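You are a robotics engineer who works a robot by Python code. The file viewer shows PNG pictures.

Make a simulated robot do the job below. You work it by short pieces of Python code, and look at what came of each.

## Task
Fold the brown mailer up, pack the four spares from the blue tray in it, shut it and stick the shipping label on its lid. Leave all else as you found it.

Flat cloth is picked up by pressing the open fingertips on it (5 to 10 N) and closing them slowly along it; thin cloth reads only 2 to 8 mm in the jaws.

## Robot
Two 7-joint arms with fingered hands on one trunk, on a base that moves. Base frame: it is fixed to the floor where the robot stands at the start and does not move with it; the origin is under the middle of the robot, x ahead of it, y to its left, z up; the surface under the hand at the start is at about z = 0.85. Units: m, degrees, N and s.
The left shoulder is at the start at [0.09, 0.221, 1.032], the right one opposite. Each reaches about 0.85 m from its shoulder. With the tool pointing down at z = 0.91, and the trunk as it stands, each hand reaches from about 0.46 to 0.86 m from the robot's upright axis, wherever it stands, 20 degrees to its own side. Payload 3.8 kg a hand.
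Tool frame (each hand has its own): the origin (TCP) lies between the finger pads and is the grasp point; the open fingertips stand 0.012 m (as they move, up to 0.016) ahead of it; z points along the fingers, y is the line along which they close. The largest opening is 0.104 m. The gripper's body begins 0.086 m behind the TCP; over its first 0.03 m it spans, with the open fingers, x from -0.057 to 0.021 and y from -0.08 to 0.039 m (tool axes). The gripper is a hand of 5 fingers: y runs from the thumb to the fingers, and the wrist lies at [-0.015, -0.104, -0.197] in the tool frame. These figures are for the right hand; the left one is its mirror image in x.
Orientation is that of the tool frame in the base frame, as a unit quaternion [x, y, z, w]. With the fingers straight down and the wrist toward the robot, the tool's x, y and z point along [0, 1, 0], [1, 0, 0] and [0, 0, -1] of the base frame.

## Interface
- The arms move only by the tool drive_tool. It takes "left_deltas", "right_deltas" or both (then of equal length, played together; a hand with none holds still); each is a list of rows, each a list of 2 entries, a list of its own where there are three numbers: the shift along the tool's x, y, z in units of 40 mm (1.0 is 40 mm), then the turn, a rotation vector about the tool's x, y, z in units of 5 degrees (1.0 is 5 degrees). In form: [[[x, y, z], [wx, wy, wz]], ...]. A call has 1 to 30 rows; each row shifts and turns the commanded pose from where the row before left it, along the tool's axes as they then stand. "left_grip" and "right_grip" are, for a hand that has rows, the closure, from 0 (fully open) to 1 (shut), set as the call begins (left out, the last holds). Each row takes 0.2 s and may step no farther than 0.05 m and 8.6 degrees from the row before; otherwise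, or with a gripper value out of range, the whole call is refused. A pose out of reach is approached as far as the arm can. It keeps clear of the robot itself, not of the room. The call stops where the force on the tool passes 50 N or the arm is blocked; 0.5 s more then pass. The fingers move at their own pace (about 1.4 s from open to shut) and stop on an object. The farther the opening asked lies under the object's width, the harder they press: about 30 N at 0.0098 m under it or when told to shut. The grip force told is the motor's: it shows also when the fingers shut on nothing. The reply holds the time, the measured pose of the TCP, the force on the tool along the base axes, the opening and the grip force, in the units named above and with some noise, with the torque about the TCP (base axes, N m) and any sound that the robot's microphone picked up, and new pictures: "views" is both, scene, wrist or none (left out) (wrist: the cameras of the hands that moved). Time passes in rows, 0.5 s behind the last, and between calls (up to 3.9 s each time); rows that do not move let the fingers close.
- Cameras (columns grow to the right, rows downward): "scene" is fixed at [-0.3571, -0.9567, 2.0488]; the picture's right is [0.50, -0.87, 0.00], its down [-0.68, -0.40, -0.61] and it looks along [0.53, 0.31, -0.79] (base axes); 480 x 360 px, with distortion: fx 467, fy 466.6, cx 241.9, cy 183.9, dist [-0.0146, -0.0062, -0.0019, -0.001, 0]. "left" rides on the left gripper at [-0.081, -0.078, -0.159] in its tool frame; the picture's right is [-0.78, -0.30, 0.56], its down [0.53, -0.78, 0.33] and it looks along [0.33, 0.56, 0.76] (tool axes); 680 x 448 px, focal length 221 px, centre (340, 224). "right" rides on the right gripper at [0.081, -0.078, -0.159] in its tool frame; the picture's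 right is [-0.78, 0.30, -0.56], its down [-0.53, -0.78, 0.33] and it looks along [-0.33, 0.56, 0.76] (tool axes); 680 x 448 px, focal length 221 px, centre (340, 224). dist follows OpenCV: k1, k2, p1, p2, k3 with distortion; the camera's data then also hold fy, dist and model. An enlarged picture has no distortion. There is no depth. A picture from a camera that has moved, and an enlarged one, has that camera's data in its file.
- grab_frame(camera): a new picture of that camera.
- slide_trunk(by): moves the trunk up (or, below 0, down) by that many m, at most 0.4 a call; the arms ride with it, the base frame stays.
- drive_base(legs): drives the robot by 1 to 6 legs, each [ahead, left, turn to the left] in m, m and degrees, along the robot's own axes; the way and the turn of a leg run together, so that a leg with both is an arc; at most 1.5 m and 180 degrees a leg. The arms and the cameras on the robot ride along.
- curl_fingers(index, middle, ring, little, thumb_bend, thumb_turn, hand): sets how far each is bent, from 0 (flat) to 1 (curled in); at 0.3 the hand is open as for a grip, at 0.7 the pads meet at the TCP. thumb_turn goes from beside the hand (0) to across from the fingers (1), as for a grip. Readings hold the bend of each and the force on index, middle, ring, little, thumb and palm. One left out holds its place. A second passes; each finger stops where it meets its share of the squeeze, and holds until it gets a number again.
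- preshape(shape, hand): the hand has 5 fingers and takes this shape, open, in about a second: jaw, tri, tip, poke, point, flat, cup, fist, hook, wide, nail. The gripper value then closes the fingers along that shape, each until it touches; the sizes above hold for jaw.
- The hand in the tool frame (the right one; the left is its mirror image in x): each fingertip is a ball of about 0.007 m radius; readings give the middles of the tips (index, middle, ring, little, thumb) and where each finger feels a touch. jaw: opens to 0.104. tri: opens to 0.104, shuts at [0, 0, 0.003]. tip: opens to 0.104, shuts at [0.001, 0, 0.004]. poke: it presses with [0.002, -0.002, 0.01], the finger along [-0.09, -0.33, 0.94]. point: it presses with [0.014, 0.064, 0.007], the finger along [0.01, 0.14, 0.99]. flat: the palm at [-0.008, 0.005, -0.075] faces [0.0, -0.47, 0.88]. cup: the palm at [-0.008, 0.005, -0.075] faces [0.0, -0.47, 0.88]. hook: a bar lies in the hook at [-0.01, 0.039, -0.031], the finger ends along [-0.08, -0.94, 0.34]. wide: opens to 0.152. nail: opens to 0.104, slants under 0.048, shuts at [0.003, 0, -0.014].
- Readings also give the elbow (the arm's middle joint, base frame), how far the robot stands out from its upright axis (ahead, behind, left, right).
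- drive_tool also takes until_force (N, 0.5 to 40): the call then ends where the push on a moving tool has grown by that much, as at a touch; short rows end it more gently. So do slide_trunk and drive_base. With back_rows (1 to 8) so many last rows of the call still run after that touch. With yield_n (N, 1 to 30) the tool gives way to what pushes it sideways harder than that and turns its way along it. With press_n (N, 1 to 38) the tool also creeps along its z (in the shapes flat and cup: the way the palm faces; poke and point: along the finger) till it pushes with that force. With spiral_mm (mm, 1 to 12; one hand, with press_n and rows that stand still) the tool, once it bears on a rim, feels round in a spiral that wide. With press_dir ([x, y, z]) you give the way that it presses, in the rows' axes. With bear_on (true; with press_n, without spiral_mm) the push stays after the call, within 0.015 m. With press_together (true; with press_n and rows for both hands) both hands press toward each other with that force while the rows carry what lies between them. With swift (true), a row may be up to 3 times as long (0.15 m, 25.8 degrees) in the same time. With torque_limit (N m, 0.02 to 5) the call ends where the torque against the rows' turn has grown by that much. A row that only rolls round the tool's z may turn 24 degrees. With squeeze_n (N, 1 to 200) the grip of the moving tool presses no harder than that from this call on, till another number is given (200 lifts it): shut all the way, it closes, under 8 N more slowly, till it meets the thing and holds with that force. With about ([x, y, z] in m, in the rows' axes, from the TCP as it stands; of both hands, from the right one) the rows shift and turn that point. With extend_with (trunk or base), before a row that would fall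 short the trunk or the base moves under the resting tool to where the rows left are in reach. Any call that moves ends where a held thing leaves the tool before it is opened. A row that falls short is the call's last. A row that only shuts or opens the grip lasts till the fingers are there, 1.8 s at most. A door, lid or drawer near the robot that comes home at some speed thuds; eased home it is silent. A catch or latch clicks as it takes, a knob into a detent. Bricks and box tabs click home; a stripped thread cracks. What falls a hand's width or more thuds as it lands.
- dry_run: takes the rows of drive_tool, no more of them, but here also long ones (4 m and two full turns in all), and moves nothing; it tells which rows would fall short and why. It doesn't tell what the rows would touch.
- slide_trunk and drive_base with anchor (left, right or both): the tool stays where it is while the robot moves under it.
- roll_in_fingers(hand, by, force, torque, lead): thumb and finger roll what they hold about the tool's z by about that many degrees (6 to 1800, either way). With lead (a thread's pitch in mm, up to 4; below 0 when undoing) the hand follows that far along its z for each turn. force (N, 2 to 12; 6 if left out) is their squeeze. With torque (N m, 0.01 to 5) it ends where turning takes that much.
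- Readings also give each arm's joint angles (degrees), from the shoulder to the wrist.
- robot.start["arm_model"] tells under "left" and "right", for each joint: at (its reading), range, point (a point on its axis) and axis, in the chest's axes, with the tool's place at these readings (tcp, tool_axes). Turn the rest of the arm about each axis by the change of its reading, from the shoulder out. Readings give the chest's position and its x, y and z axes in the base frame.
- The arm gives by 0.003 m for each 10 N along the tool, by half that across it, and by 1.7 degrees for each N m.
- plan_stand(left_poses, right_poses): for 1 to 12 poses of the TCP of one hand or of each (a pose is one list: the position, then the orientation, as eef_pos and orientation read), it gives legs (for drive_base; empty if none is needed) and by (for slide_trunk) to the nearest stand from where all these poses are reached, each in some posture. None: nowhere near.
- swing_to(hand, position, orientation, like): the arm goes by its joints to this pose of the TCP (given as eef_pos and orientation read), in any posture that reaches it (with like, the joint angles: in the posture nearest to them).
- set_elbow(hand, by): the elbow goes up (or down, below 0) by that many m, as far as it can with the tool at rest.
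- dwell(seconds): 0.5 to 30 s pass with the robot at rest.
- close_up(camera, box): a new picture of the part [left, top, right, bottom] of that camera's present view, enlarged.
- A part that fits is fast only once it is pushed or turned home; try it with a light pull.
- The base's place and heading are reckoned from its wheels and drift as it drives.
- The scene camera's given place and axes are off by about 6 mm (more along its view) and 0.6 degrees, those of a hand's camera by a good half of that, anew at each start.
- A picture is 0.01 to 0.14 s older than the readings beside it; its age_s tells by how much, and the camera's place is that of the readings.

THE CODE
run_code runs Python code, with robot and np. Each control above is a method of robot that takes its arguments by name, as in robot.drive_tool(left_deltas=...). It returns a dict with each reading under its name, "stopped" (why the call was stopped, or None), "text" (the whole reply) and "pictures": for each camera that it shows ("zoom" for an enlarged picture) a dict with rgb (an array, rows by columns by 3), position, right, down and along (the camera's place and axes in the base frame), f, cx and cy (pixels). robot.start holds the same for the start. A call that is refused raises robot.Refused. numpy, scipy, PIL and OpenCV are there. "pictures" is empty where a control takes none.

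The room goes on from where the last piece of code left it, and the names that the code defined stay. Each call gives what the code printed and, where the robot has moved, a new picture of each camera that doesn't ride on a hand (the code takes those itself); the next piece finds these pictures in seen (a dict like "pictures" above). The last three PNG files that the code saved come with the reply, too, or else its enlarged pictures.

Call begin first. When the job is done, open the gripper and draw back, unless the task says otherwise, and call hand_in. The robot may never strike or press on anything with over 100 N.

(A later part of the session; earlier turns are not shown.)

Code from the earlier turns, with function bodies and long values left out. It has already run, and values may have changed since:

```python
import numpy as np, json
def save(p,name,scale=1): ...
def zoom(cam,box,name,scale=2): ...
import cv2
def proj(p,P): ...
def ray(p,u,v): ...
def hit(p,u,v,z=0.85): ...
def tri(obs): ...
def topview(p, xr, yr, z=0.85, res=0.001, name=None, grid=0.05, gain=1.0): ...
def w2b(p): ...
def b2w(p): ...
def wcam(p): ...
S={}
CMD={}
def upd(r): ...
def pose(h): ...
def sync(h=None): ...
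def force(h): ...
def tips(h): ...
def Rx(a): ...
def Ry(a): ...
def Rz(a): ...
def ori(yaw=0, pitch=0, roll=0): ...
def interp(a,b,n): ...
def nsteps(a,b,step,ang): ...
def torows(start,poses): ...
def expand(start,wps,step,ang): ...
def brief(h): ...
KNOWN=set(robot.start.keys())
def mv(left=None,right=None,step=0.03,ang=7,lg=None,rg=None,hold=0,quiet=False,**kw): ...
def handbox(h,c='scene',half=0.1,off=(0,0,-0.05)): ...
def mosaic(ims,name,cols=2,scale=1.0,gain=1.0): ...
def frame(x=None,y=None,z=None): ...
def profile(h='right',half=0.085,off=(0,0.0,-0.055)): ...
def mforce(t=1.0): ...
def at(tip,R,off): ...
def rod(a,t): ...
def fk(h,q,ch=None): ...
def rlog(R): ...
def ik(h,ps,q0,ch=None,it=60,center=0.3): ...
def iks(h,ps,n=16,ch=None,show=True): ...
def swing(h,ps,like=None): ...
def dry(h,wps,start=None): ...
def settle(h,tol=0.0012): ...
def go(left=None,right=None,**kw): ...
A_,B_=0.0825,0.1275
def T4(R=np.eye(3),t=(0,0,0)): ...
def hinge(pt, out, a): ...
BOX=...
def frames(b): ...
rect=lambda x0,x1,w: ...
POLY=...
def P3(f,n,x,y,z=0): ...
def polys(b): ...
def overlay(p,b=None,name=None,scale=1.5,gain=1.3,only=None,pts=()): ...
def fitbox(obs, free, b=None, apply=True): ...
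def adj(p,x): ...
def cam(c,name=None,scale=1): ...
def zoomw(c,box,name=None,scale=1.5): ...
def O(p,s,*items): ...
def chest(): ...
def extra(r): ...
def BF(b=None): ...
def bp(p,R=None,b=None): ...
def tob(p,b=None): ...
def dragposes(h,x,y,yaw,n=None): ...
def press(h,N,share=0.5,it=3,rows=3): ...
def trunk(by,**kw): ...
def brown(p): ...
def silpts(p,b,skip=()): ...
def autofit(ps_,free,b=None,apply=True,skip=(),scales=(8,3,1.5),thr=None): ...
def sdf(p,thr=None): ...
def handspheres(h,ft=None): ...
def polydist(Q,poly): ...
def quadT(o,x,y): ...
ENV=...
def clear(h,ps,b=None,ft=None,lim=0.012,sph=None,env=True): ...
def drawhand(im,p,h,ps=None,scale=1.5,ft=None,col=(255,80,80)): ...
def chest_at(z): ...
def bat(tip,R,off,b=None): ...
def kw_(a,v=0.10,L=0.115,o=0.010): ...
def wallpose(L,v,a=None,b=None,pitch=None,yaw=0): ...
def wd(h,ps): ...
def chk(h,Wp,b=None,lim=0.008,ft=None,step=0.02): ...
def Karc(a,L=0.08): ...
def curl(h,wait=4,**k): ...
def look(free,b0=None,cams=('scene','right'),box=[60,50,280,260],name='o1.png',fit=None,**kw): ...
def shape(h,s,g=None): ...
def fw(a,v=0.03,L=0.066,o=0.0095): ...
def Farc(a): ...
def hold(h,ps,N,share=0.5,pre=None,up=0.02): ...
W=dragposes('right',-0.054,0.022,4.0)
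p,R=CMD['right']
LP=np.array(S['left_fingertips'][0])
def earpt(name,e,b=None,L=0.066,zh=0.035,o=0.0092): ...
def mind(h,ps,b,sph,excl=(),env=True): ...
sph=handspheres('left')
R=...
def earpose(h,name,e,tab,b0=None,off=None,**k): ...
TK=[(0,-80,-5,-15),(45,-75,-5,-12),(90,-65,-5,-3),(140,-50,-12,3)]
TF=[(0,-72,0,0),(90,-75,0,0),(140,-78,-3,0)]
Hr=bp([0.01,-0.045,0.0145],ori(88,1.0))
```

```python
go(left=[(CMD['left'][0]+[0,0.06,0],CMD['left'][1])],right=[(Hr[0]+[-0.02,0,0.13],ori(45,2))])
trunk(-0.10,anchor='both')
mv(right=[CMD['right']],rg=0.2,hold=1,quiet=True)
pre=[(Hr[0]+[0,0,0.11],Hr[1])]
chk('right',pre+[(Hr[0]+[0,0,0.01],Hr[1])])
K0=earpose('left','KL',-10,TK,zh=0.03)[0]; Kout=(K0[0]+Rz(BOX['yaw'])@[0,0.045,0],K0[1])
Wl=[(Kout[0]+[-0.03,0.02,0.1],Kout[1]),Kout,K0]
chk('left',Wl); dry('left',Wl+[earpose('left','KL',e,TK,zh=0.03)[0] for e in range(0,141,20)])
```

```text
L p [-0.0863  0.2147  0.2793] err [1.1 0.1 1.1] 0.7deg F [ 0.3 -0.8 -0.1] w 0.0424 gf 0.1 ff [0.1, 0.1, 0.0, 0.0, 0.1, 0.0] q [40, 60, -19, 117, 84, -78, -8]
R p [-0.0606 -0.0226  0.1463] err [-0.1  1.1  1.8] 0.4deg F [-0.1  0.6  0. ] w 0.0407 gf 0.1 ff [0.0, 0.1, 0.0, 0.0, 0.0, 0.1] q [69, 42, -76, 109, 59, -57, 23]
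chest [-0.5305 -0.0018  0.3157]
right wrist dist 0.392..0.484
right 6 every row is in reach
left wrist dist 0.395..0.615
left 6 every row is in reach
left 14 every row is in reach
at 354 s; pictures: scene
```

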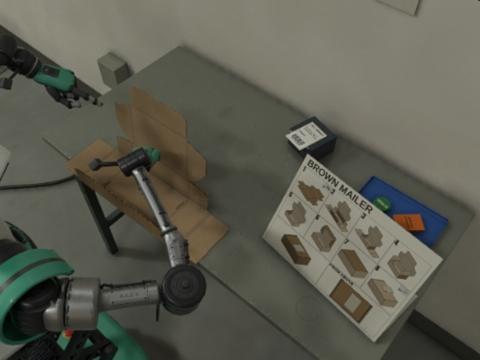

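```python
def extra(r):
    for line in r['text'].split('\n'):
        k=line.split(':')[0]
        if k not in KNOWN and line.strip() and 'joints allow' not in k and 'mean force' not in k and '_touch' not in k and 'still pressing' not in k and not line.startswith('stopped in row'): print('   >>',line)
hold('right',Hr,15,pre=pre)
go(left=Wl[:2],step=0.025); mv(left=Wl[2:],step=0.01,until_force=3)
for e0,e1 in ((-10,30),(30,60),(60,90)):
    mv(left=[earpose('left','KL',e,TK,zh=0.03)[0] for e in np.arange(e0+5,e1+1,5)],step=0.008,ang=3,quiet=True); print(e1,mforce(),S['left_finger forces'])
P_=look(['x','y','yaw','K'],dict(KL=88),cams=('scene','right'),box=[40,70,260,280],fit=[0])
```

```text
STOPPED stopped in row 6 (right hand): the force on the tool changed by as much as was asked; the commanded pose now lies on the row's line, as far along as the tool got
R p [-0.0402 -0.0227  0.014 ] err [0. 0. 0.] 0.0deg F [-0.6 -1.5 13.9] w 0.0814 gf 1.8 ff [0.0, 6.9, 0.1, 0.0, 6.7, 0.0] q [69, 34, -68, 88, 93, -66, -46]
L p [0.0279 0.3439 0.022 ] err [-1.2  0.7  1.2] 0.2deg F [ 0.7 -0.3  0.6] w 0.0424 gf 0.1 ff [0.0, 0.0, 0.1, 0.0, 0.0, 0.0] q [75, 32, -40, 31, 82, -102, -78]
L p [0.03   0.2999 0.0208] err [-1.3  1.6 -0. ] 0.2deg F [-0.6 -0.1 -0.4] w 0.0424 gf 0.0 ff [0.1, 0.0, 0.0, 0.0, 0.0, 0.0] q [71, 33, -42, 41, 86, -99, -70]
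30 {'left': array([ 1.75,  0.48, -0.39]), 'right': array([-0.29,  0.05, 15.03])} [1.2, 0.1, 0.0, 0.0, 0.1, 0.0]
60 {'left': array([ 0.66,  0.35, -0.15]), 'right': array([-0.33, -0.12, 14.7 ])} [0.8, 0.1, 0.0, 0.0, 0.0, 0.0]
90 {'left': array([ 0.3 ,  0.58, -0.14]), 'right': array([-0.09,  0.01, 14.71])} [0.6, 0.0, 0.1, 0.0, 0.0, 0.1]
{'x': -0.0526, 'y': 0.0208, 'yaw': 2.8, 'K': 86.1} inl 0.92 324
at 379 s; pictures: scene, o1.png
```

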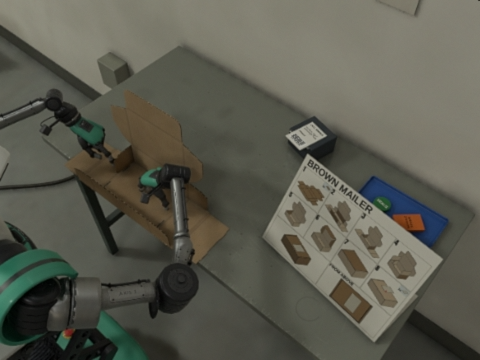

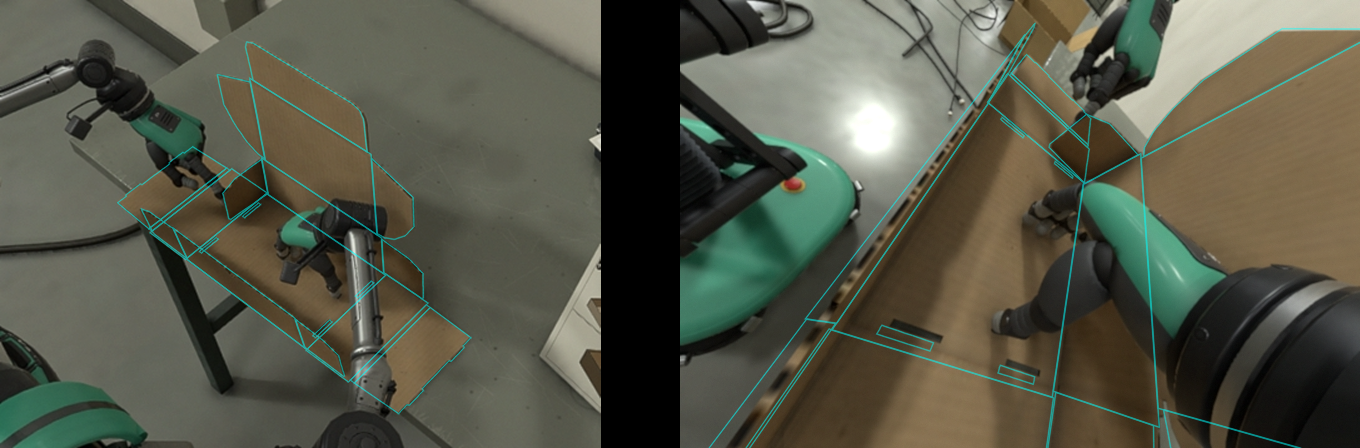

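```python
mv(left=[earpose('left','KL',e,TK,zh=0.03)[0] for e in np.arange(95,141,5)],step=0.008,ang=3,quiet=True); print(mforce(),S['left_finger forces'])
pA=cam('right'); 
mv(left=[earpose('left','KL',e,TK,zh=0.03)[0] for e in np.arange(130,69,-10)],step=0.008,ang=3,quiet=True); print(mforce(),S['left_finger forces'])
p1=zoomw('scene',[95,120,195,200]); p2=cam('left'); p3=cam('right'); p0=zoomw('scene',[40,70,260,280]); autofit([p0],['K'])
BOX['KL']=90
mosaic([overlay(p1,scale=1.25),overlay(p2,scale=1),overlay(pA,dict(BOX,KL=138),scale=1),overlay(p3,scale=1)],'o1.png')
```

```text
{'left': array([-0.83,  0.58,  0.11]), 'right': array([-0.03,  0.16, 14.68])} [0.9, 0.0, 0.0, 0.0, 0.1, 0.0]
{'left': array([-0.21,  0.04,  0.06]), 'right': array([-0.45,  0.25, 14.49])} [0.0, 0.0, 0.0, 0.0, 0.1, 0.0]
{'K': 81.1} inl 0.91 324
at 387 s; pictures: scene, o1.png
```

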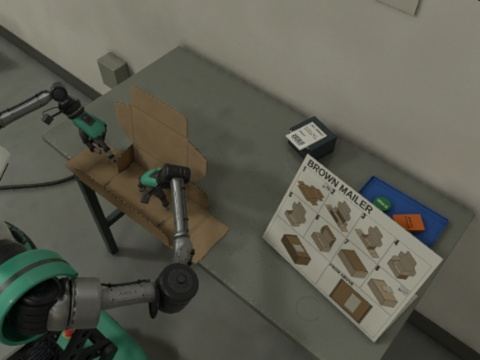

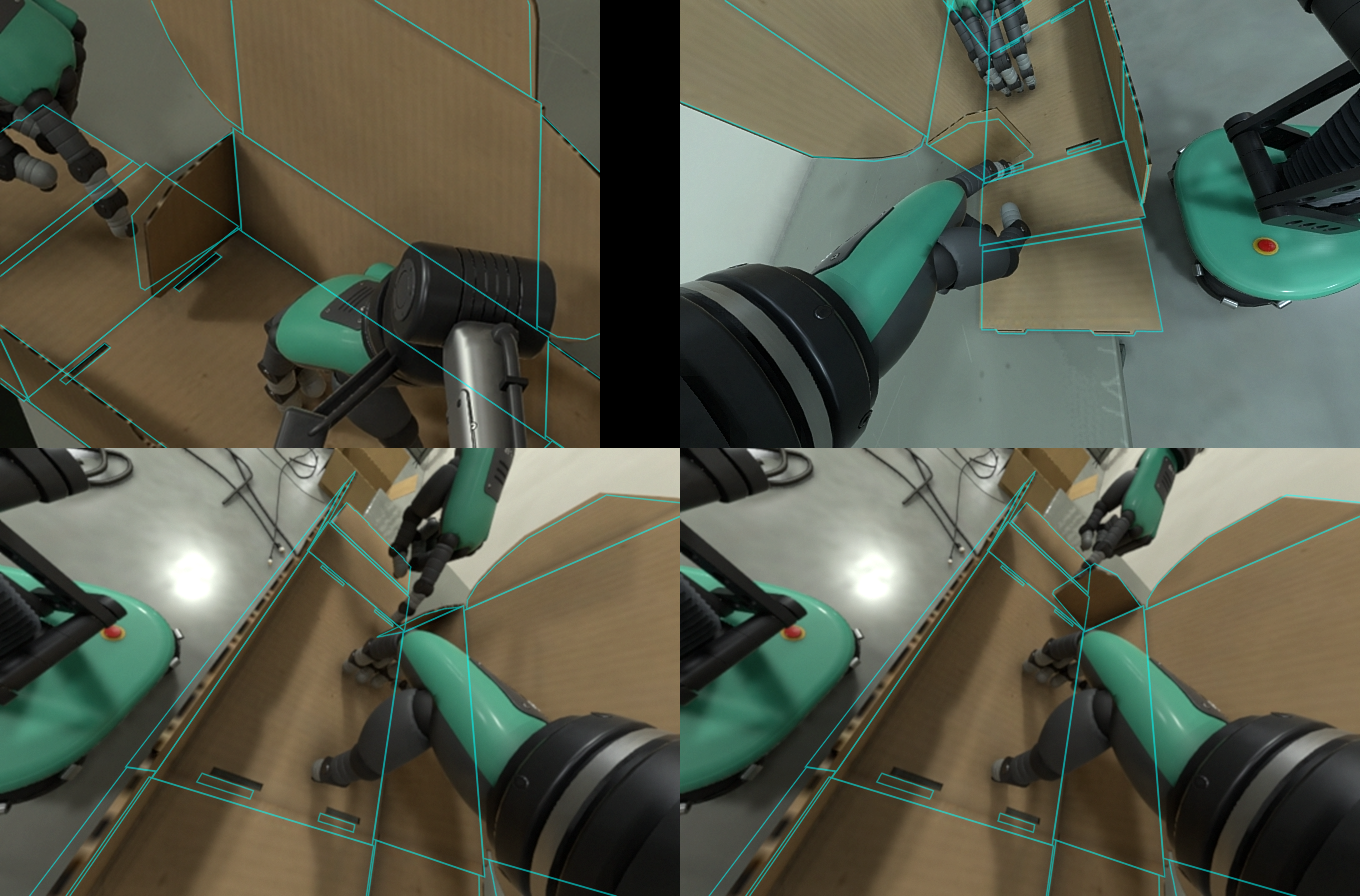

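```python
fitbox(O(p1,1.25,('KL',0.078,-0.064,145,222))+O(p2,1,('KL',0.053,-0.076,317,108),('KL',0.078,-0.007,352,143)),['KL'])
BOX['F']=89
F0=earpose('left','FL',-12,TF,zh=0.03)[0]; p,R=CMD['left']
Wl=[(p+[0,0.01,0.085],R),(F0[0]+[-0.005,0,0.085],F0[1]),F0]
chk('left',Wl); ok=dry('left',Wl+[earpose('left','FL',e,TF,zh=0.03)[0] for e in range(0,141,20)])
if ok:
    go(left=Wl,step=0.02)
    for e0,e1 in ((-10,30),(30,90),(90,135)):
        mv(left=[earpose('left','FL',e,TF,zh=0.03)[0] for e in np.arange(e0+5,e1+1,5)],step=0.008,ang=3,quiet=True); print(e1,mforce(),S['left_finger forces'])
    mv(left=[earpose('left','FL',e,TF,zh=0.03)[0] for e in np.arange(125,64,-10)],step=0.008,ang=3,quiet=True)
    p1=zoomw('scene',[85,120,195,210]); p2=cam('left'); BOX['FL']=92
    mosaic([overlay(p1,scale=1.25),overlay(p2,scale=1)],'o1.png')
```

```text
{'KL': 98.4939} res [  2.1   2.3 -29.1   7.9  -1.    1.6]
left wrist dist 0.338..0.473
left 6 every row is in reach
left 14 every row is in reach
L p [-0.1729  0.2907  0.0151] err [ 0.2 -0.4 -0.3] 0.3deg F [ 0.3 -0.4 -0.4] w 0.0408 gf 0.1 ff [0.0, 0.0, 0.1, 0.0, 0.1, 0.0] q [17, 99, -32, 121, 121, -43, -62]
30 {'left': array([-0.48,  0.61, -0.1 ]), 'right': array([-0.07,  0.24, 14.3 ])} [0.8, 0.0, 0.0, 0.1, 0.0, 0.1]
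90 {'left': array([-0.03,  0.73,  0.09]), 'right': array([-0.49,  0.44, 14.41])} [0.6, 0.1, 0.0, 0.1, 0.0, 0.0]
135 {'left': array([0.28, 0.97, 0.13]), 'right': array([-0.49,  0.12, 14.53])} [0.8, 0.0, 0.1, 0.0, 0.0, 0.0]
at 405 s; pictures: scene, o1.png
```

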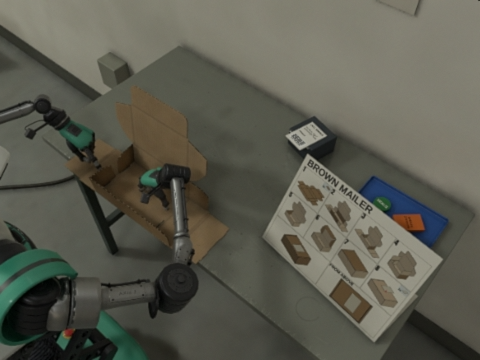

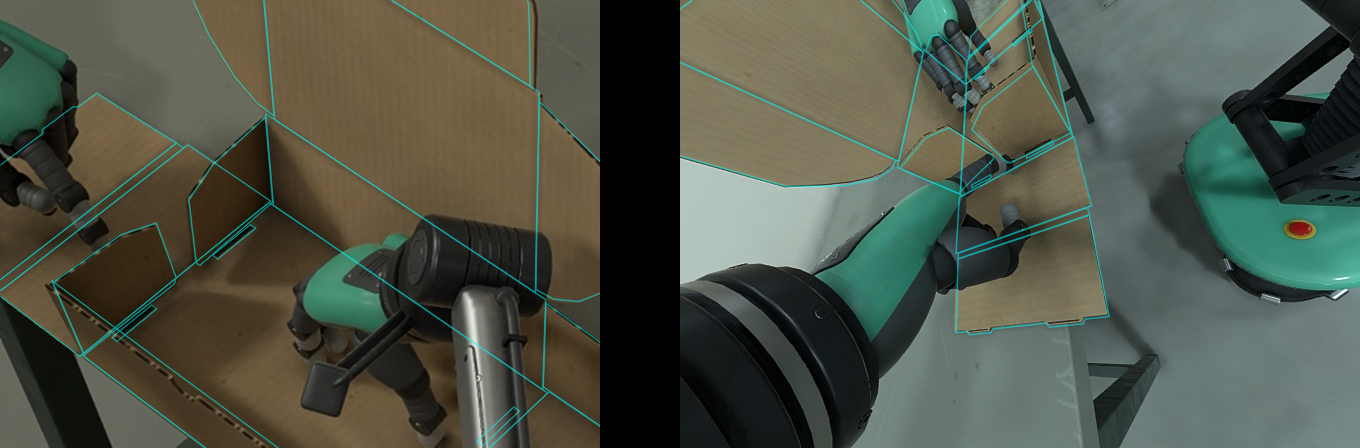

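```python
BOX.update(FL=93,F=87.5)
def sidept(s,a,b=None,L=0.07,u=-0.066,o=0.0095):
    sg=1 if s=='L' else -1; a=np.radians(a); return np.array([u,sg*(B_+L*np.cos(a)+o*np.sin(a)),0.0015+L*np.sin(a)-o*np.cos(a)])
def Sarc(h,a,**k):
    sg=1 if h=='left' else -1; return bat(sidept(h[0].upper(),a,**k),ori(sg*np.interp(a,[0,90],[-32,-50]),np.interp(a,[0,90],[48,35])),np.array(S[h+'_fingertips'][0]))
for a in (0,15,30,50,70,90): print(a,clear('left',Sarc('left',a),dict(BOX,L=a)),round(wd('left',Sarc('left',a)),3))
sync('left'); p,R=CMD['left']
S0=Sarc('left',0,u=-0.11,o=0.018); S1=Sarc('left',0,o=0.018)
Wl=[(p+[0,0.02,0.03],R),bat([-0.10,0.21,0.06],ori(-50,30),LP),Sarc('left',0,u=-0.11,o=-0.03),S0,S1]
chk('left',Wl); dry('left',Wl+[Sarc('left',a) for a in range(0,91,15)])
```

```text
0 L1:index1 -8, L:index2 -8, L2:index1 -6, table:indexTip 11 0.406
15 L1:index1 -6, L2:index1 -6, L:index2 -6 0.391
30 L1:index2 -2, L:index2 -2, L2:index1 -1 0.377
50 L:indexTip 1, L1:index2 2, L2:index2 3 0.36
70 L:indexTip 0, L1:index2 5, L2:index2 8 0.346
90 L:indexTip 0, FL:indexTip 5, L1:indexTip 6, L2:index2 12 0.338
left wrist dist 0.329..0.430
   17 / 19 L:index2 2, L1:index2 5, L2:index2 8
   18 / 19 L1:index1 -1, L2:index1 -0, L:index1 -0
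left 8 every row is in reach
left 15 every row is in reach
at 405 s; pictures: scene
```

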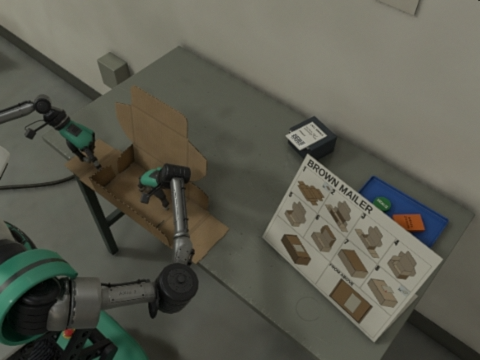

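```python
def Sarc(h,a,**k):
    sg=1 if h=='left' else -1; return bat(sidept(h[0].upper(),a,**k),ori(sg*np.interp(a,[0,90],[-32,-50]),np.interp(a,[0,90],[58,35])),np.array(S[h+'_fingertips'][0]))
S0=Sarc('left',0,u=-0.11,o=0.019); S1=Sarc('left',0,o=0.019)
Wl=[(p+[0,0.02,0.03],R),bat([-0.10,0.21,0.06],ori(-50,30),LP),Sarc('left',0,u=-0.11,o=-0.03),S0,S1]
ok=chk('left',Wl)
if ok:
    mv(right=[CMD['right']],hold=3,press_n=22,bear_on=True,quiet=True)
    go(left=Wl[:4],step=0.02); mv(left=Wl[4:],step=0.008,until_force=4)
    for a0,a1 in ((-5,25),(25,55),(55,80),(80,90)):
        mv(left=[Sarc('left',a) for a in np.arange(a0+5,a1+1,5)],step=0.008,ang=3,quiet=True); print(a1,mforce(),S['left_finger forces'],S['right_finger forces'])
    P_=look(['x','y','yaw','K','L','L1'],dict(L=85),cams=('scene','right'),box=[40,70,260,280],fit=[0])
```

```text
left wrist dist 0.329..0.453
   18 / 20 L:index2 6
   19 / 20 L:index2 4, L1:index2 4, L2:index1 4
left 9 every row is in reach
L p [-0.1842  0.2565 -0.0982] err [-1.4  0.8 -2.1] 0.4deg F [1.1 0.7 0.3] w 0.0399 gf 0.0 ff [0.1, 0.0, 0.1, 0.0, 0.0, 0.0] q [-31, 9, 20, 102, 134, -53, -121]
L p [-0.1409  0.2585 -0.0972] err [-2.   0.6 -1.1] 0.2deg F [0.6 0.2 0.7] w 0.0399 gf 0.1 ff [0.1, 0.0, 0.0, 0.0, 0.1, 0.0] q [-24, 12, 17, 98, 133, -50, -119]
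25 {'left': array([-0.68, -0.01, -1.87]), 'right': array([-0.52, -0.29, 21.17])} [1.8, 0.0, 0.0, 0.0, 0.0, 0.1] [2.0, 7.0, 0.0, 0.0, 12.3, 0.0]
55 {'left': array([ 0.33,  1.1 , -1.55]), 'right': array([-0.75, -0.41, 21.65])} [1.7, 0.0, 0.1, 0.1, 0.0, 0.0] [2.1, 7.0, 0.0, 0.1, 12.3, 0.0]
80 {'left': array([-0.26,  1.42, -0.76]), 'right': array([-0.61, -0.41, 21.47])} [1.6, 0.0, 0.0, 0.0, 0.0, 0.1] [2.0, 7.1, 0.1, 0.1, 12.2, 0.0]
90 {'left': array([-0.13,  1.19, -0.59]), 'right': array([-0.54, -0.19, 21.44])} [1.2, 0.0, 0.0, 0.1, 0.0, 0.0] [2.1, 6.8, 0.0, 0.0, 12.3, 0.0]
{'x': -0.0524, 'y': 0.0212, 'yaw': 2.7, 'K': 81.1, 'L': 88.1, 'L1': 5.2} inl 0.94 312
at 422 s; pictures: scene, o1.png
```

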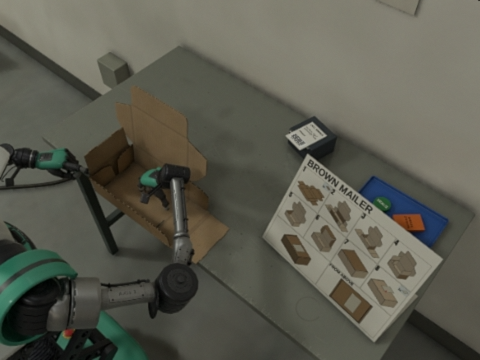

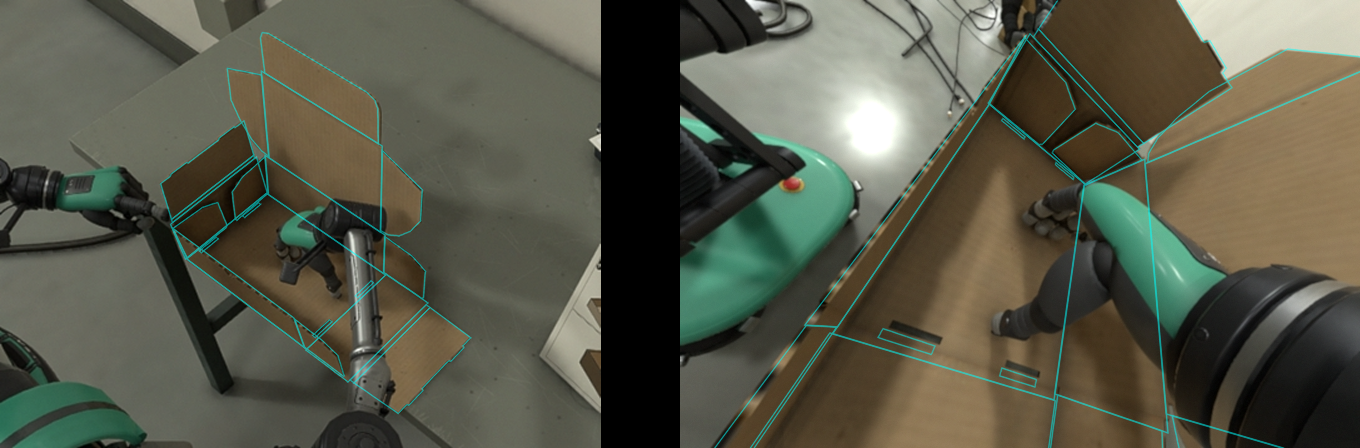

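```python
mv(left=[Sarc('left',a) for a in range(80,34,-10)]+[Sarc('left',35,u=-0.115)],step=0.012,quiet=True)
p,R=CMD['left']; Wl=[bp([-0.12,0.33,0.10],ori(-60,28))]
if chk('left',Wl): go(left=Wl)
shape('left','jaw',0.0); FT_JO=np.array(S['left_fingertips'])
P_=look(['K','L','L1'],dict(L=55,L1=0),cams=('scene','left'),box=[40,70,260,280],fit=[0])
def jawtips(h,g):
    y=0.059-0.052*g; s=-1 if h=='left' else 1
    return np.array([(s*0.006,y,0.004),(-s*0.011,y,0.004),(-s*0.0275,y+0.001,0),(-s*0.043,y+0.001,-0.019+0.008*min(1,g*2)),(0,-y-0.001,0.0025)])
def rollstate(s,La,phi):
    c=dict(BOX); c[s]=La; c[s+'1']=min(phi*0.6,90) if phi<150 else 90; c[s+'2']=phi-c[s+'1']
    if La>85:
        c['F'+s]=min(c['F'+s],np.interp(phi,[120,170],[100,90])); c['K'+s]=min(c['K'+s],np.interp(phi,[120,170],[100,90]))
    return c
def rollpose(h,La,phi,l,pitch,g,u=-0.01,o=0.0092,dv=0):
    s=h[0].upper(); sg=1 if h=='left' else -1; c=rollstate(s,La,phi); f=frames(c)
    T=tob(P3(f,s+'2',l,0,-o)); T[0]=u; T[1]+=sg*dv; ft=jawtips(h,g); off=np.array([0,ft[1][1],0.004])
    return bat(T,ori(-sg*90,pitch),off),c,ft
SEQ=[(45,0,0.06,30,0),(60,0,0.062,25,0),(75,0,0.064,22,0),(90,0,0.065,20,0),(90,30,0.065,20,0),(90,60,0.06,20,0),(90,90,0.055,20,0),(90,90,0.055,20,0.39),(90,105,0.055,18,0.4),(90,120,0.055,15,0.44),(90,135,0.055,10,0.52),(90,150,0.055,5,0.63),(90,165,0.055,2,0.76),(90,180,0.055,0,0.89)]
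for sq in SEQ:
    ps_,c,ft=rollpose('left',*sq); q,er,mg,_=ik('left',ps_,[50,50,-40,90,90,-70,-40])
    print(sq,clear('left',ps_,c,ft=ft,lim=0.008),'|',clear('right',pose('right'),c,lim=0.015,env=False).replace('base:','b:')[40:],round(er,3),round(mg))
```

```text
left wrist dist 0.351..0.372
left 3 every row is in reach
L p [-0.1888  0.3454  0.1002] err [-1.   0.2  0.2] 0.1deg F [-0.5  0.7  0.6] w 0.0397 gf 0.2 ff [0.0, 0.0, 0.0, 0.0, 0.1, 0.0] q [-46, 55, 54, 118, 129, -65, -71]
left jaw [[-0.0055, 0.0586, 0.0032], [0.0112, 0.0589, 0.0035], [0.0265, 0.0602, 0.001], [0.0422, 0.0548, -0.0181], [0.0003, -0.0585, 0.0018]]
{'K': 81.1, 'L': 52.4, 'L1': 11.0} inl 0.95 322
(45, 0, 0.06, 30, 0) L2:middle2 -9(ring2 -8) |  0.0 25
(60, 0, 0.062, 25, 0) L2:middle2 -7(ring2 -4) |  0.0 29
(75, 0, 0.064, 22, 0) L2:middle2 -3(ring2 -0) |  0.0 32
(90, 0, 0.065, 20, 0) L2:indexTip 0(middleTip 0) |  0.0 36
(90, 30, 0.065, 20, 0) L2:indexTip 0(middleTip 0) |  0.0 39
(90, 60, 0.06, 20, 0) L2:indexTip 0(middleTip 0) |  0.0 42
(90, 90, 0.055, 20, 0) L2:indexTip 0(middleTip 0) |  0.0 44
(90, 90, 0.055, 20, 0.39) L2:indexTip 0(middleTip 0), L:thumbTip 4 |  0.0 44
(90, 105, 0.055, 18, 0.4) L2:indexTip 0(middleTip 0), L:thumbTip 3 |  0.0 44
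(90, 120, 0.055, 15, 0.44) L2:middleTip 0(indexTip 0), L:thumbTip 3 |  0.0 45
(90, 135, 0.055, 10, 0.52) L2:indexTip 0(middleTip 0), L:thumbTip 2 |  0.0 44
(90, 150, 0.055, 5, 0.63) L2:middleTip 0(indexTip 0), L:thumbTip 1 |  0.0 44
(90, 165, 0.055, 2, 0.76) L2:middleTip 0(indexTip 0), L:thumbTip 0, FL:thumbTip 5 |  0.0 44
(90, 180, 0.055, 0, 0.89) L2:middleTip 0(indexTip 0), L:thumbTip 1(middleTip 8), FL:indexTip 4(thumbTip 4), KL:littleTip 5(ringTip 5) |  0.0 44
at 431 s; pictures: scene, o1.png
```

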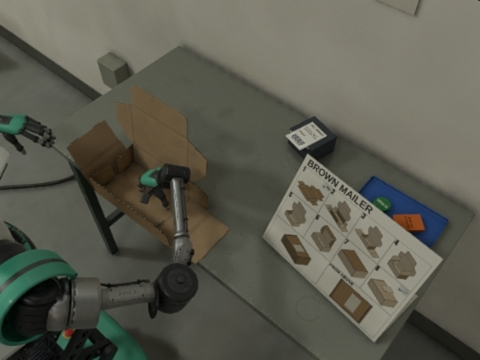

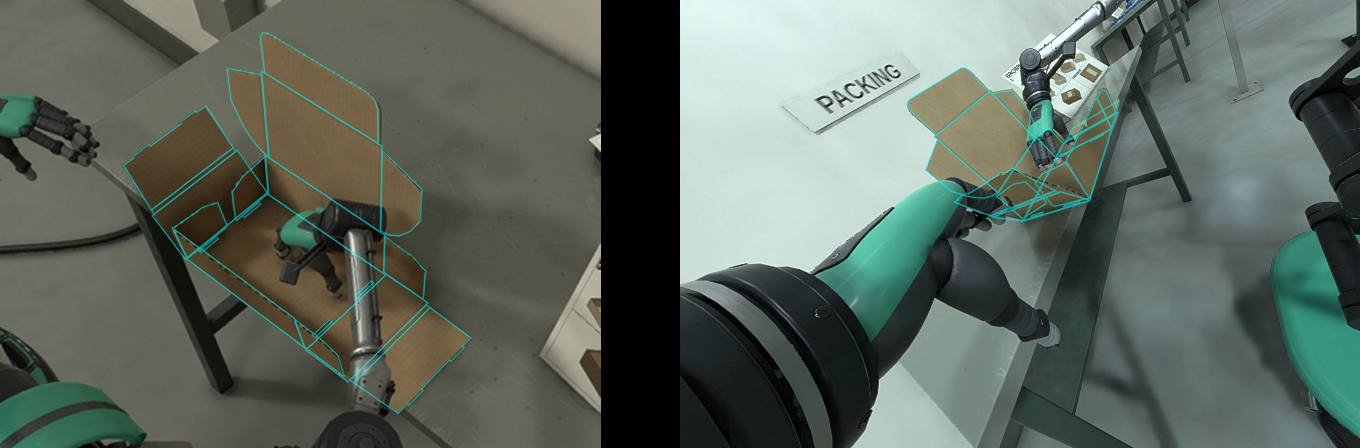

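```python
BOX.update(L=58,L1=0)
def seqposes(h,a,b,n):
    return [rollpose(h,*[x+(y-x)*t for x,y in zip(a,b)])[0] for t in np.arange(1,n+1)/n]
A0=rollpose('left',*SEQ[0])[0]; Wl=[(A0[0]+[-0.02,0.03,0.01],A0[1]),A0]
ok=chk('left',Wl) and dry('left',Wl+[rollpose('left',*s)[0] for s in SEQ[1:]])
if ok:
    go(left=Wl,step=0.02)
    for i in range(6):
        r=mv(left=seqposes('left',SEQ[i],SEQ[i+1],6),step=0.01,ang=3,quiet=True,until_force=10); print(SEQ[i+1],mforce(),S['left_finger forces'],S['right_finger forces'])
        if r['stopped']: break
    P_=look(None,dict(L=90,L1=54,L2=36),cams=('scene','right'),box=[60,100,200,220])
```

```text
left wrist dist 0.401..0.522
left 4 every row is in reach
left 17 every row is in reach
L p [-0.0791  0.3139  0.0757] err [-2.9  0.7  1. ] 0.1deg F [-0.5  0.6  0.5] w 0.1040 gf 0.1 ff [0.1, 0.0, 0.0, 0.1, 0.0, 0.0] q [32, 57, -14, 78, 125, -92, -84]
(60, 0, 0.062, 25, 0) {'left': array([-0.05,  0.27, -0.14]), 'right': array([ 0.03, -0.25, 21.25])} [0.0, 0.1, 0.0, 0.1, 0.1, 0.0] [2.2, 6.9, 0.0, 0.1, 12.2, 0.0]
(75, 0, 0.064, 22, 0) {'left': array([-0.03,  0.34,  0.43]), 'right': array([-0.02,  0.07, 21.39])} [0.1, 0.2, 0.0, 0.0, 0.0, 0.1] [2.1, 6.9, 0.0, 0.0, 12.4, 0.0]
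(90, 0, 0.065, 20, 0) {'left': array([-0.19,  0.29, -0.34]), 'right': array([ 0.02,  0.02, 21.29])} [0.1, 0.3, 0.1, 0.0, 0.1, 0.0] [2.2, 6.9, 0.0, 0.0, 12.4, 0.0]
(90, 30, 0.065, 20, 0) {'left': array([-0.03,  1.63,  0.36]), 'right': array([ 0.02, -0.29, 21.53])} [0.0, 1.5, 0.1, 0.1, 0.0, 0.0] [2.1, 7.0, 0.1, 0.0, 12.2, 0.0]
(90, 60, 0.06, 20, 0) {'left': array([-0.26,  0.89,  1.43]), 'right': array([ 0.25, -0.06, 21.41])} [0.1, 1.5, 0.1, 0.1, 0.0, 0.1] [2.1, 7.0, 0.1, 0.0, 12.3, 0.1]
(90, 90, 0.055, 20, 0) {'left': array([ 0.34, -0.82,  1.76]), 'right': array([ 0.35,  0.31, 21.32])} [0.1, 1.7, 0.0, 0.0, 0.0, 0.0] [1.9, 6.8, 0.0, 0.1, 12.4, 0.0]
at 452 s; pictures: scene, o1.png
```

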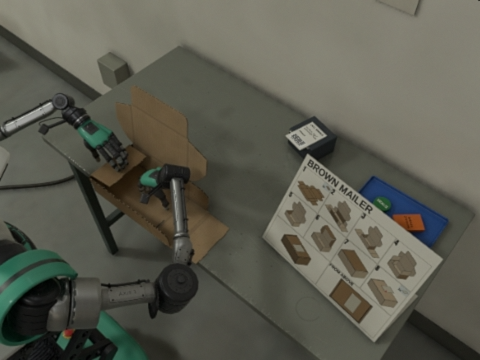

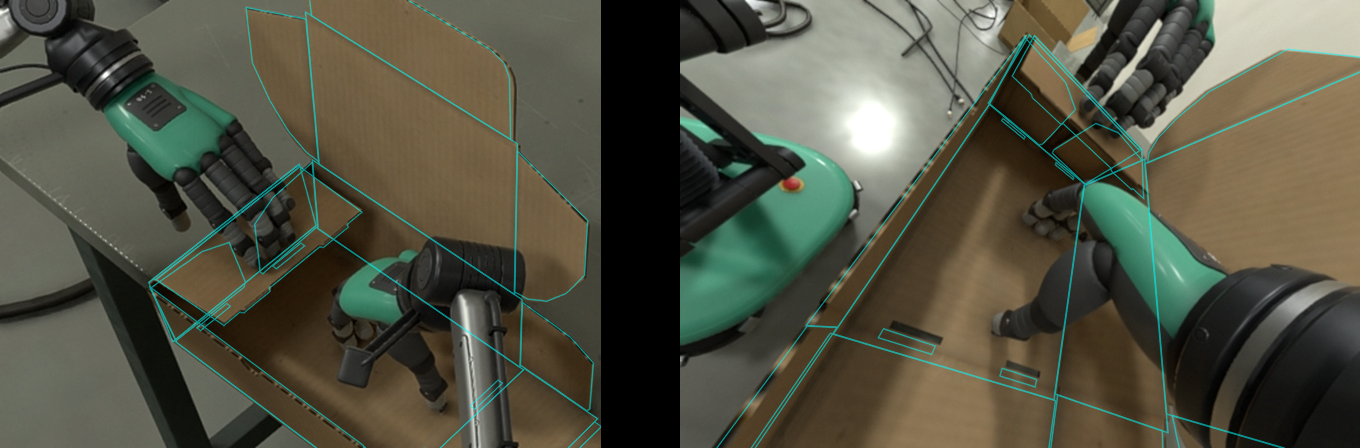

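```python
def pinchsteps(h,a,b,n,lim=12):
    for t in np.arange(1,n+1)/n:
        sq=[x+(y-x)*t for x,y in zip(a,b)]
        r=mv(**{h:[rollpose(h,*sq)[0]],h[0]+'g':float(sq[4])},step=0.006,ang=3,quiet=True)
        if r['stopped'] or np.linalg.norm(force(h))>lim: print('halt',sq); return False
    return True
for i,n in ((6,4),(7,2),(8,2),(9,2),(10,3)):
    ok=pinchsteps('left',SEQ[i],SEQ[i+1],n); print(SEQ[i+1],mforce(0.5)['left'],S['left_finger forces'],S['left_grip_width'],np.round(tob(tips('left'))[[1,4]],3).tolist())
    if not ok: break
P_=look(None,dict(L=90,L1=90,L2=60,KL=92,FL=91),cams=('scene','right'),box=[70,115,180,205])
```

```text
(90, 90, 0.055, 20, 0.39) [0.13 0.67 1.28] [0.0, 1.0, 0.1, 0.1, 0.0, 0.0] 0.0641 [[-0.001, 0.066, 0.097], [-0.012, 0.141, 0.07]]
(90, 105, 0.055, 18, 0.4) [-0.11  0.9   4.64] [0.0, 3.8, 0.0, 0.1, 0.0, 0.0] 0.0629 [[-0.002, 0.064, 0.083], [-0.012, 0.138, 0.059]]
(90, 120, 0.055, 15, 0.44) [ 0.17 -1.04  1.42] [0.6, 1.0, 0.0, 0.0, 0.0, 0.1] 0.0582 [[-0.001, 0.066, 0.066], [-0.011, 0.137, 0.049]]
(90, 135, 0.055, 10, 0.52) [ 0.42 -0.83  2.44] [0.6, 0.7, 0.7, 0.0, 0.3, 0.0] 0.0495 [[-0.002, 0.073, 0.052], [-0.012, 0.138, 0.042]]
(90, 150, 0.055, 5, 0.63) [-0.32  3.25  3.86] [1.3, 0.5, 0.1, 0.0, 2.9, 0.0] 0.0386 [[-0.001, 0.083, 0.041], [-0.013, 0.136, 0.036]]
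at 465 s; pictures: scene, o1.png
```

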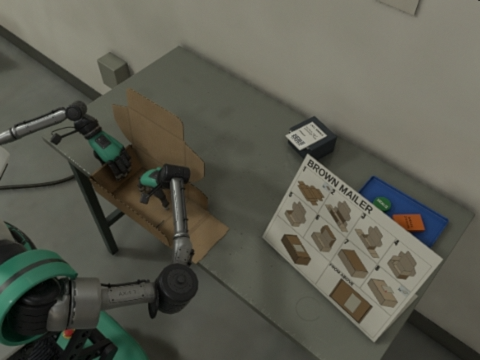

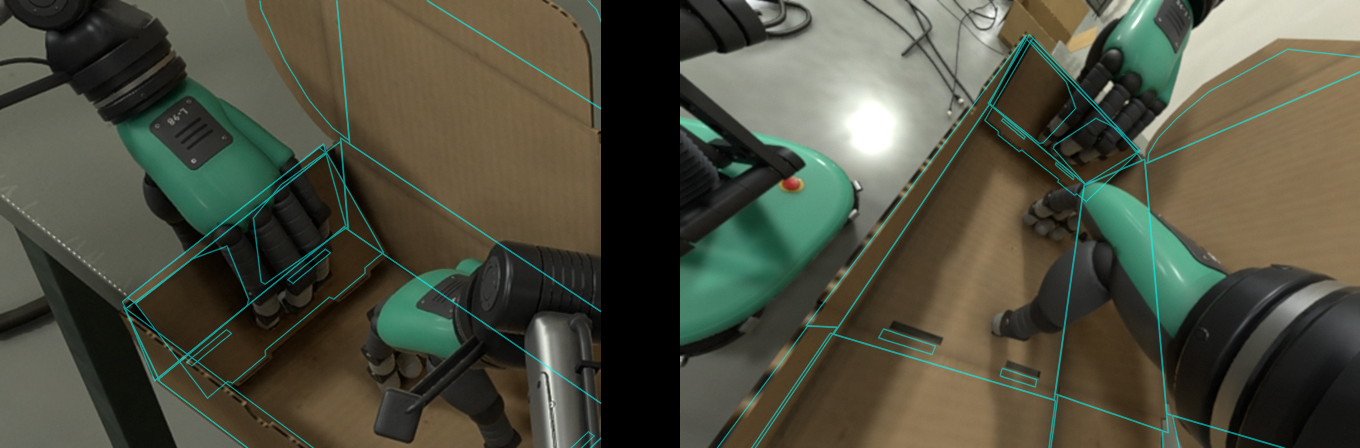

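```python
def pinchsteps(h,a,b,n,lim=12,dv=0.002,**kw):
    for t in np.arange(1,n+1)/n:
        sq=[x+(y-x)*t for x,y in zip(a,b)]
        r=mv(**{h:[rollpose(h,*sq,dv=dv)[0]],h[0]+'g':float(sq[4])},step=0.006,ang=3,quiet=True,**kw)
        print('  phi %.0f'%sq[1],np.round(force(h),1),S[h+'_finger forces'],S[h+'_grip_width'],np.round(tob(tips(h))[[1,4],1:],3).tolist())
        if r['stopped'] or np.linalg.norm(force(h))>lim: print('halt',sq); return False
    return True
ok=pinchsteps('left',SEQ[11],SEQ[12],3,squeeze_n=25) and pinchsteps('left',SEQ[12],SEQ[13],4)
print(mforce())
P_=look(None,dict(L=90,L1=90,L2=90,KL=90,FL=90,K=87,F=89),cams=('scene','right'),box=[70,115,180,205])
```

```text
phi 155 [0.8 6.8 0.7] [2.5, 0.0, 0.0, 0.1, 9.4, 0.0] 0.0317 [[0.095, 0.037], [0.134, 0.035]]
  phi 160 [0.  0.3 1.6] [1.7, 0.1, 0.1, 0.0, 2.3, 0.1] 0.0316 [[0.093, 0.035], [0.136, 0.034]]
  phi 165 [-0.7  5.5  2. ] [3.8, 0.6, 0.0, 0.0, 9.4, 0.0] 0.0255 [[0.101, 0.032], [0.134, 0.032]]
  phi 169 [0.8 2.4 3.3] [4.0, 1.3, 0.0, 0.0, 7.3, 0.0] 0.0246 [[0.101, 0.031], [0.134, 0.031]]
  phi 172 [0.7 3.3 5. ] [7.9, 3.1, 0.1, 0.0, 12.7, 0.1] 0.022 [[0.104, 0.032], [0.135, 0.033]]
  phi 176 [2.2 1.5 5.8] [9.2, 3.8, 0.7, 0.1, 15.3, 0.0] 0.0187 [[0.108, 0.033], [0.135, 0.034]]
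  phi 180 [1.1 3.8 2.9] [9.3, 3.4, 0.7, 0.1, 16.6, 0.1] 0.0169 [[0.111, 0.032], [0.136, 0.033]]
{'left': array([1.39, 1.81, 3.1 ]), 'right': array([-0.04,  0.18, 21.38])}
at 471 s; pictures: scene, o1.png
```

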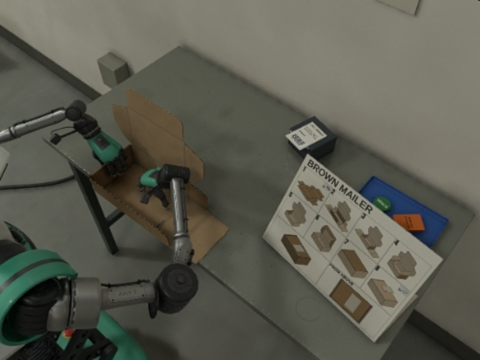

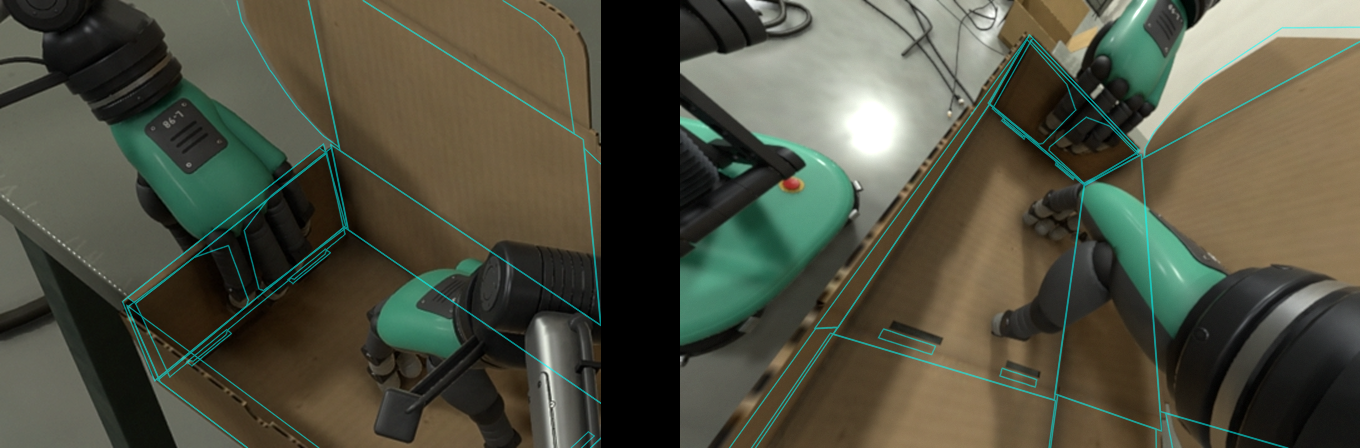

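```python
za=zoomw('right',[290,20,480,200]); zb=zoomw('scene',[98,148,143,196])
mosaic([np.clip(za['rgb']*2.0,0,255).astype(np.uint8),cv2.resize(np.clip(zb['rgb']*2.6,0,255).astype(np.uint8),None,fx=1.25,fy=1.25)],'o1.png')
print(r['text'][-600:])
```

```text
0.0002], [-0.0419, 0.0491, -0.0154], [-0.0011, -0.0521, 0.0016]]
right_touch: [[0.0087, 0.0526, 0.0104], [-0.0084, 0.0471, 0.011], -, -, [0.0029, -0.0578, 0.0083]]
right_joint angles: [69.2, 33.7, -68.3, 88.5, 92.6, -66.1, -45.5]
right_elbow: [-0.0382, -0.5987, 1.048]
left joints allow a turn about the tool's z of: [130.0, -200.0]
trunk travel left (down, up): [-0.237, 0.22]
robot x, y, heading: [-0.2514, -0.195, -10.3]
stands out: [0.563, 0.357, 0.513, 0.437]
chest position: [-0.2431, -0.196, 1.1639]
chest axes: [[0.9764, -0.1754, -0.1261], [0.1768, 0.9842, -0.0001], [0.1242, -0.0222, 0.992]]
at 471 s; pictures: o1.png
```

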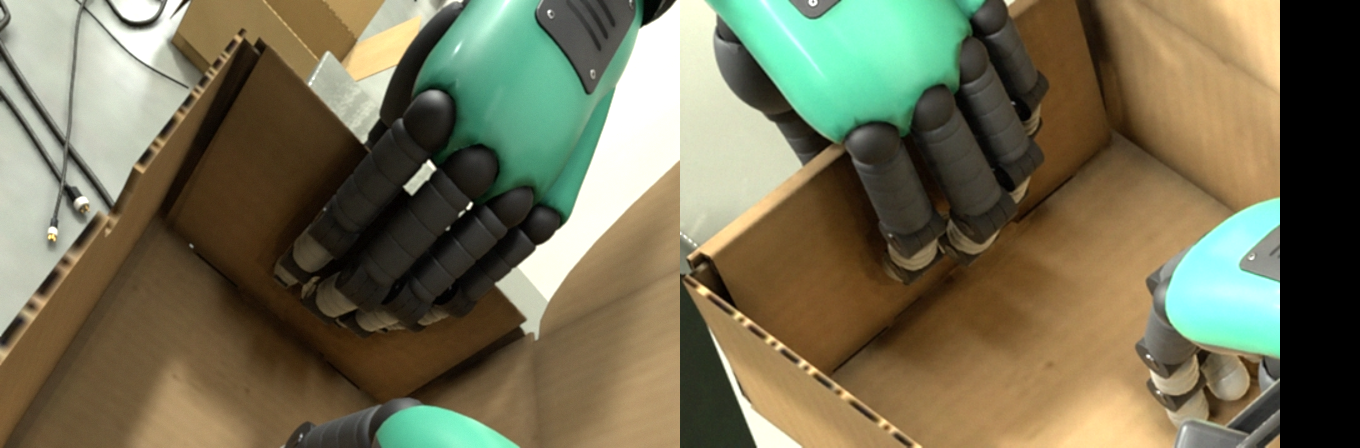

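```python
r=mv(left=[CMD['left']],lg=1,squeeze_n=30,hold=5); print(np.round(tob(tips('left')),4)); print([l for l in r['text'].split('\n') if 'sound' in l or 'click' in l or 'heard' in l])
za=zoomw('right',[290,20,480,200]); zb=zoomw('scene',[98,148,143,196])
mosaic([np.clip(za['rgb']*2.0,0,255).astype(np.uint8),cv2.resize(np.clip(zb['rgb']*2.6,0,255).astype(np.uint8),None,fx=1.25,fy=1.25)],'o1.png')
```

```text
L p [-0.0724  0.1472  0.0332] err [-4.1  1.1  0.7] 0.3deg F [-1.9  4.   3.7] w 0.0117 gf 30.0 ff [12.8, 5.0, 1.7, 0.3, 23.6, 0.0] q [48, 47, -40, 102, 89, -80, -50]
[[-0.0168  0.1175  0.0308]
 [-0.0045  0.1153  0.0307]
 [ 0.0132  0.115   0.0344]
 [ 0.0287  0.1154  0.0447]
 [-0.0135  0.1349  0.0327]]
[]
at 473 s; pictures: scene, o1.png
```

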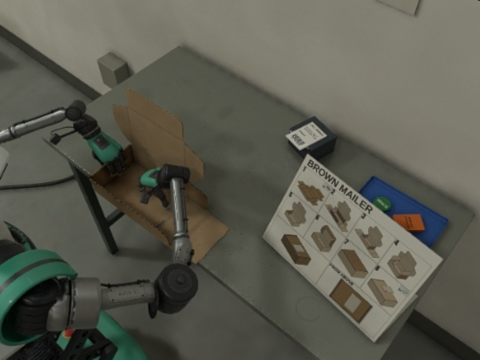

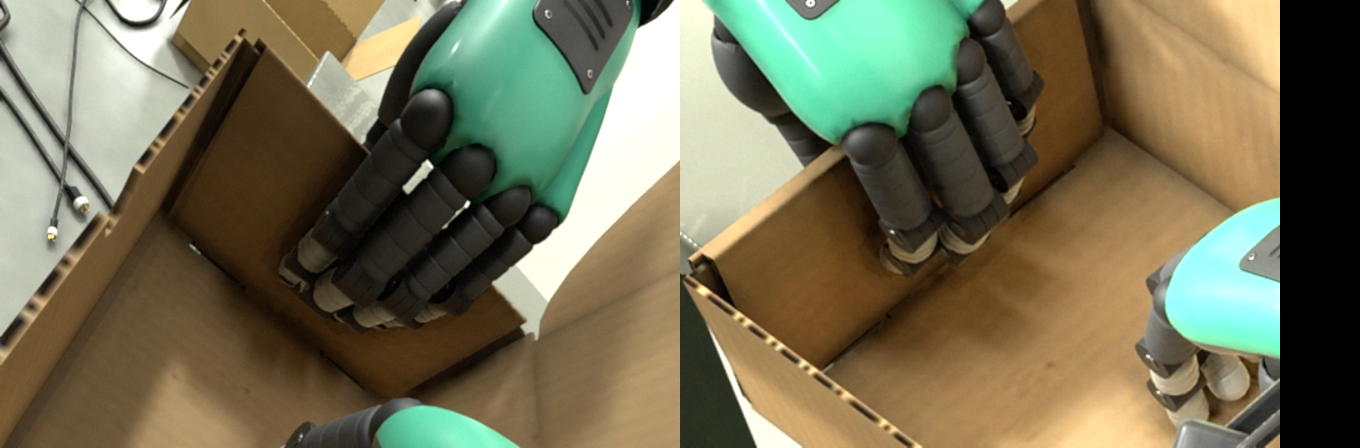

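```python
print([k for k in r.keys() if k not in KNOWN])
for g in (0.88,0.8,0.7,0.55):
    r=mv(left=[CMD['left']],lg=g,hold=2,quiet=True); print(g,np.round(force('left'),1),S['left_finger forces'],S['left_grip_width'])
za=zoomw('right',[290,20,480,200]); zb=zoomw('scene',[98,148,143,196])
mosaic([np.clip(za['rgb']*2.0,0,255).astype(np.uint8),cv2.resize(np.clip(zb['rgb']*2.6,0,255).astype(np.uint8),None,fx=1.25,fy=1.25)],'o1.png')
```

```text
['left_mean force', 'left_touch', 'right_mean force', 'right_still pressing with', 'right_touch', "left joints allow a turn about the tool's z of"]
0.88 [-0.2 -1.1  0.3] [0.2, 0.1, 1.1, 0.0, 0.1, 0.0] 0.0144
0.8 [-0.6 -0.1  0.4] [0.0, 0.0, 0.0, 0.0, 0.1, 0.0] 0.0216
0.7 [ 0.1  0.1 -0.2] [0.0, 0.0, 0.1, 0.1, 0.0, 0.1] 0.0316
0.55 [0.2 0.1 0.7] [0.0, 0.0, 0.0, 0.0, 0.0, 0.0] 0.0462
at 478 s; pictures: scene, o1.png
```

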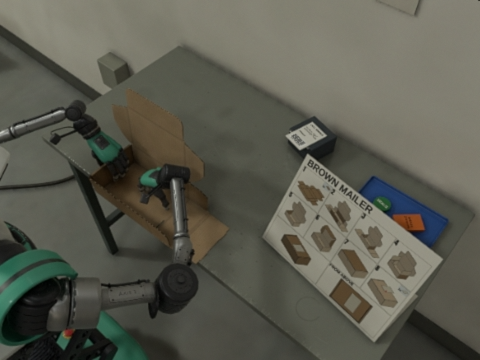

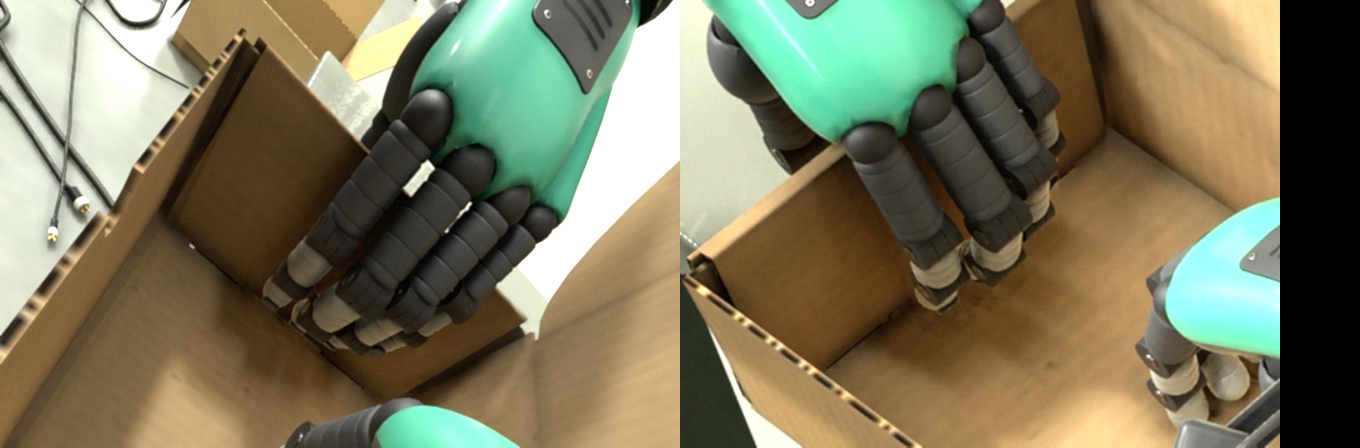

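```python
BOX.update(L=90,L1=90,L2=90,KL=90,FL=90,K=87,F=88)
sync('left'); p,R=CMD['left']; go(left=[(p+[0,0,0.10],R)],step=0.015,squeeze_n=200)
za=zoomw('right',[300,90,420,200]); zb=zoomw('scene',[98,148,143,196])
p0=zoomw('scene',[40,70,260,280]); autofit([p0],['x','y','yaw','K','lid'])
mosaic([np.clip(za['rgb']*2.3,0,255).astype(np.uint8),cv2.resize(np.clip(zb['rgb']*2.6,0,255).astype(np.uint8),None,fx=1.25,fy=1.25),overlay(p0,scale=1.25),overlay(cam('left'),scale=1)],'o1.png')
```

```text
L p [-0.0723  0.1485  0.1317] err [-0.2  0.9 -1.3] 0.1deg F [-0.6 -0.   0.1] w 0.0462 gf 0.0 ff [0.1, 0.1, 0.0, 0.0, 0.0, 0.0] q [58, 46, -36, 103, 95, -90, -42]
{'x': -0.0527, 'y': 0.021, 'yaw': 2.8, 'K': 85.0, 'lid': 0.1} inl 0.92 323
at 480 s; pictures: scene, o1.png
```

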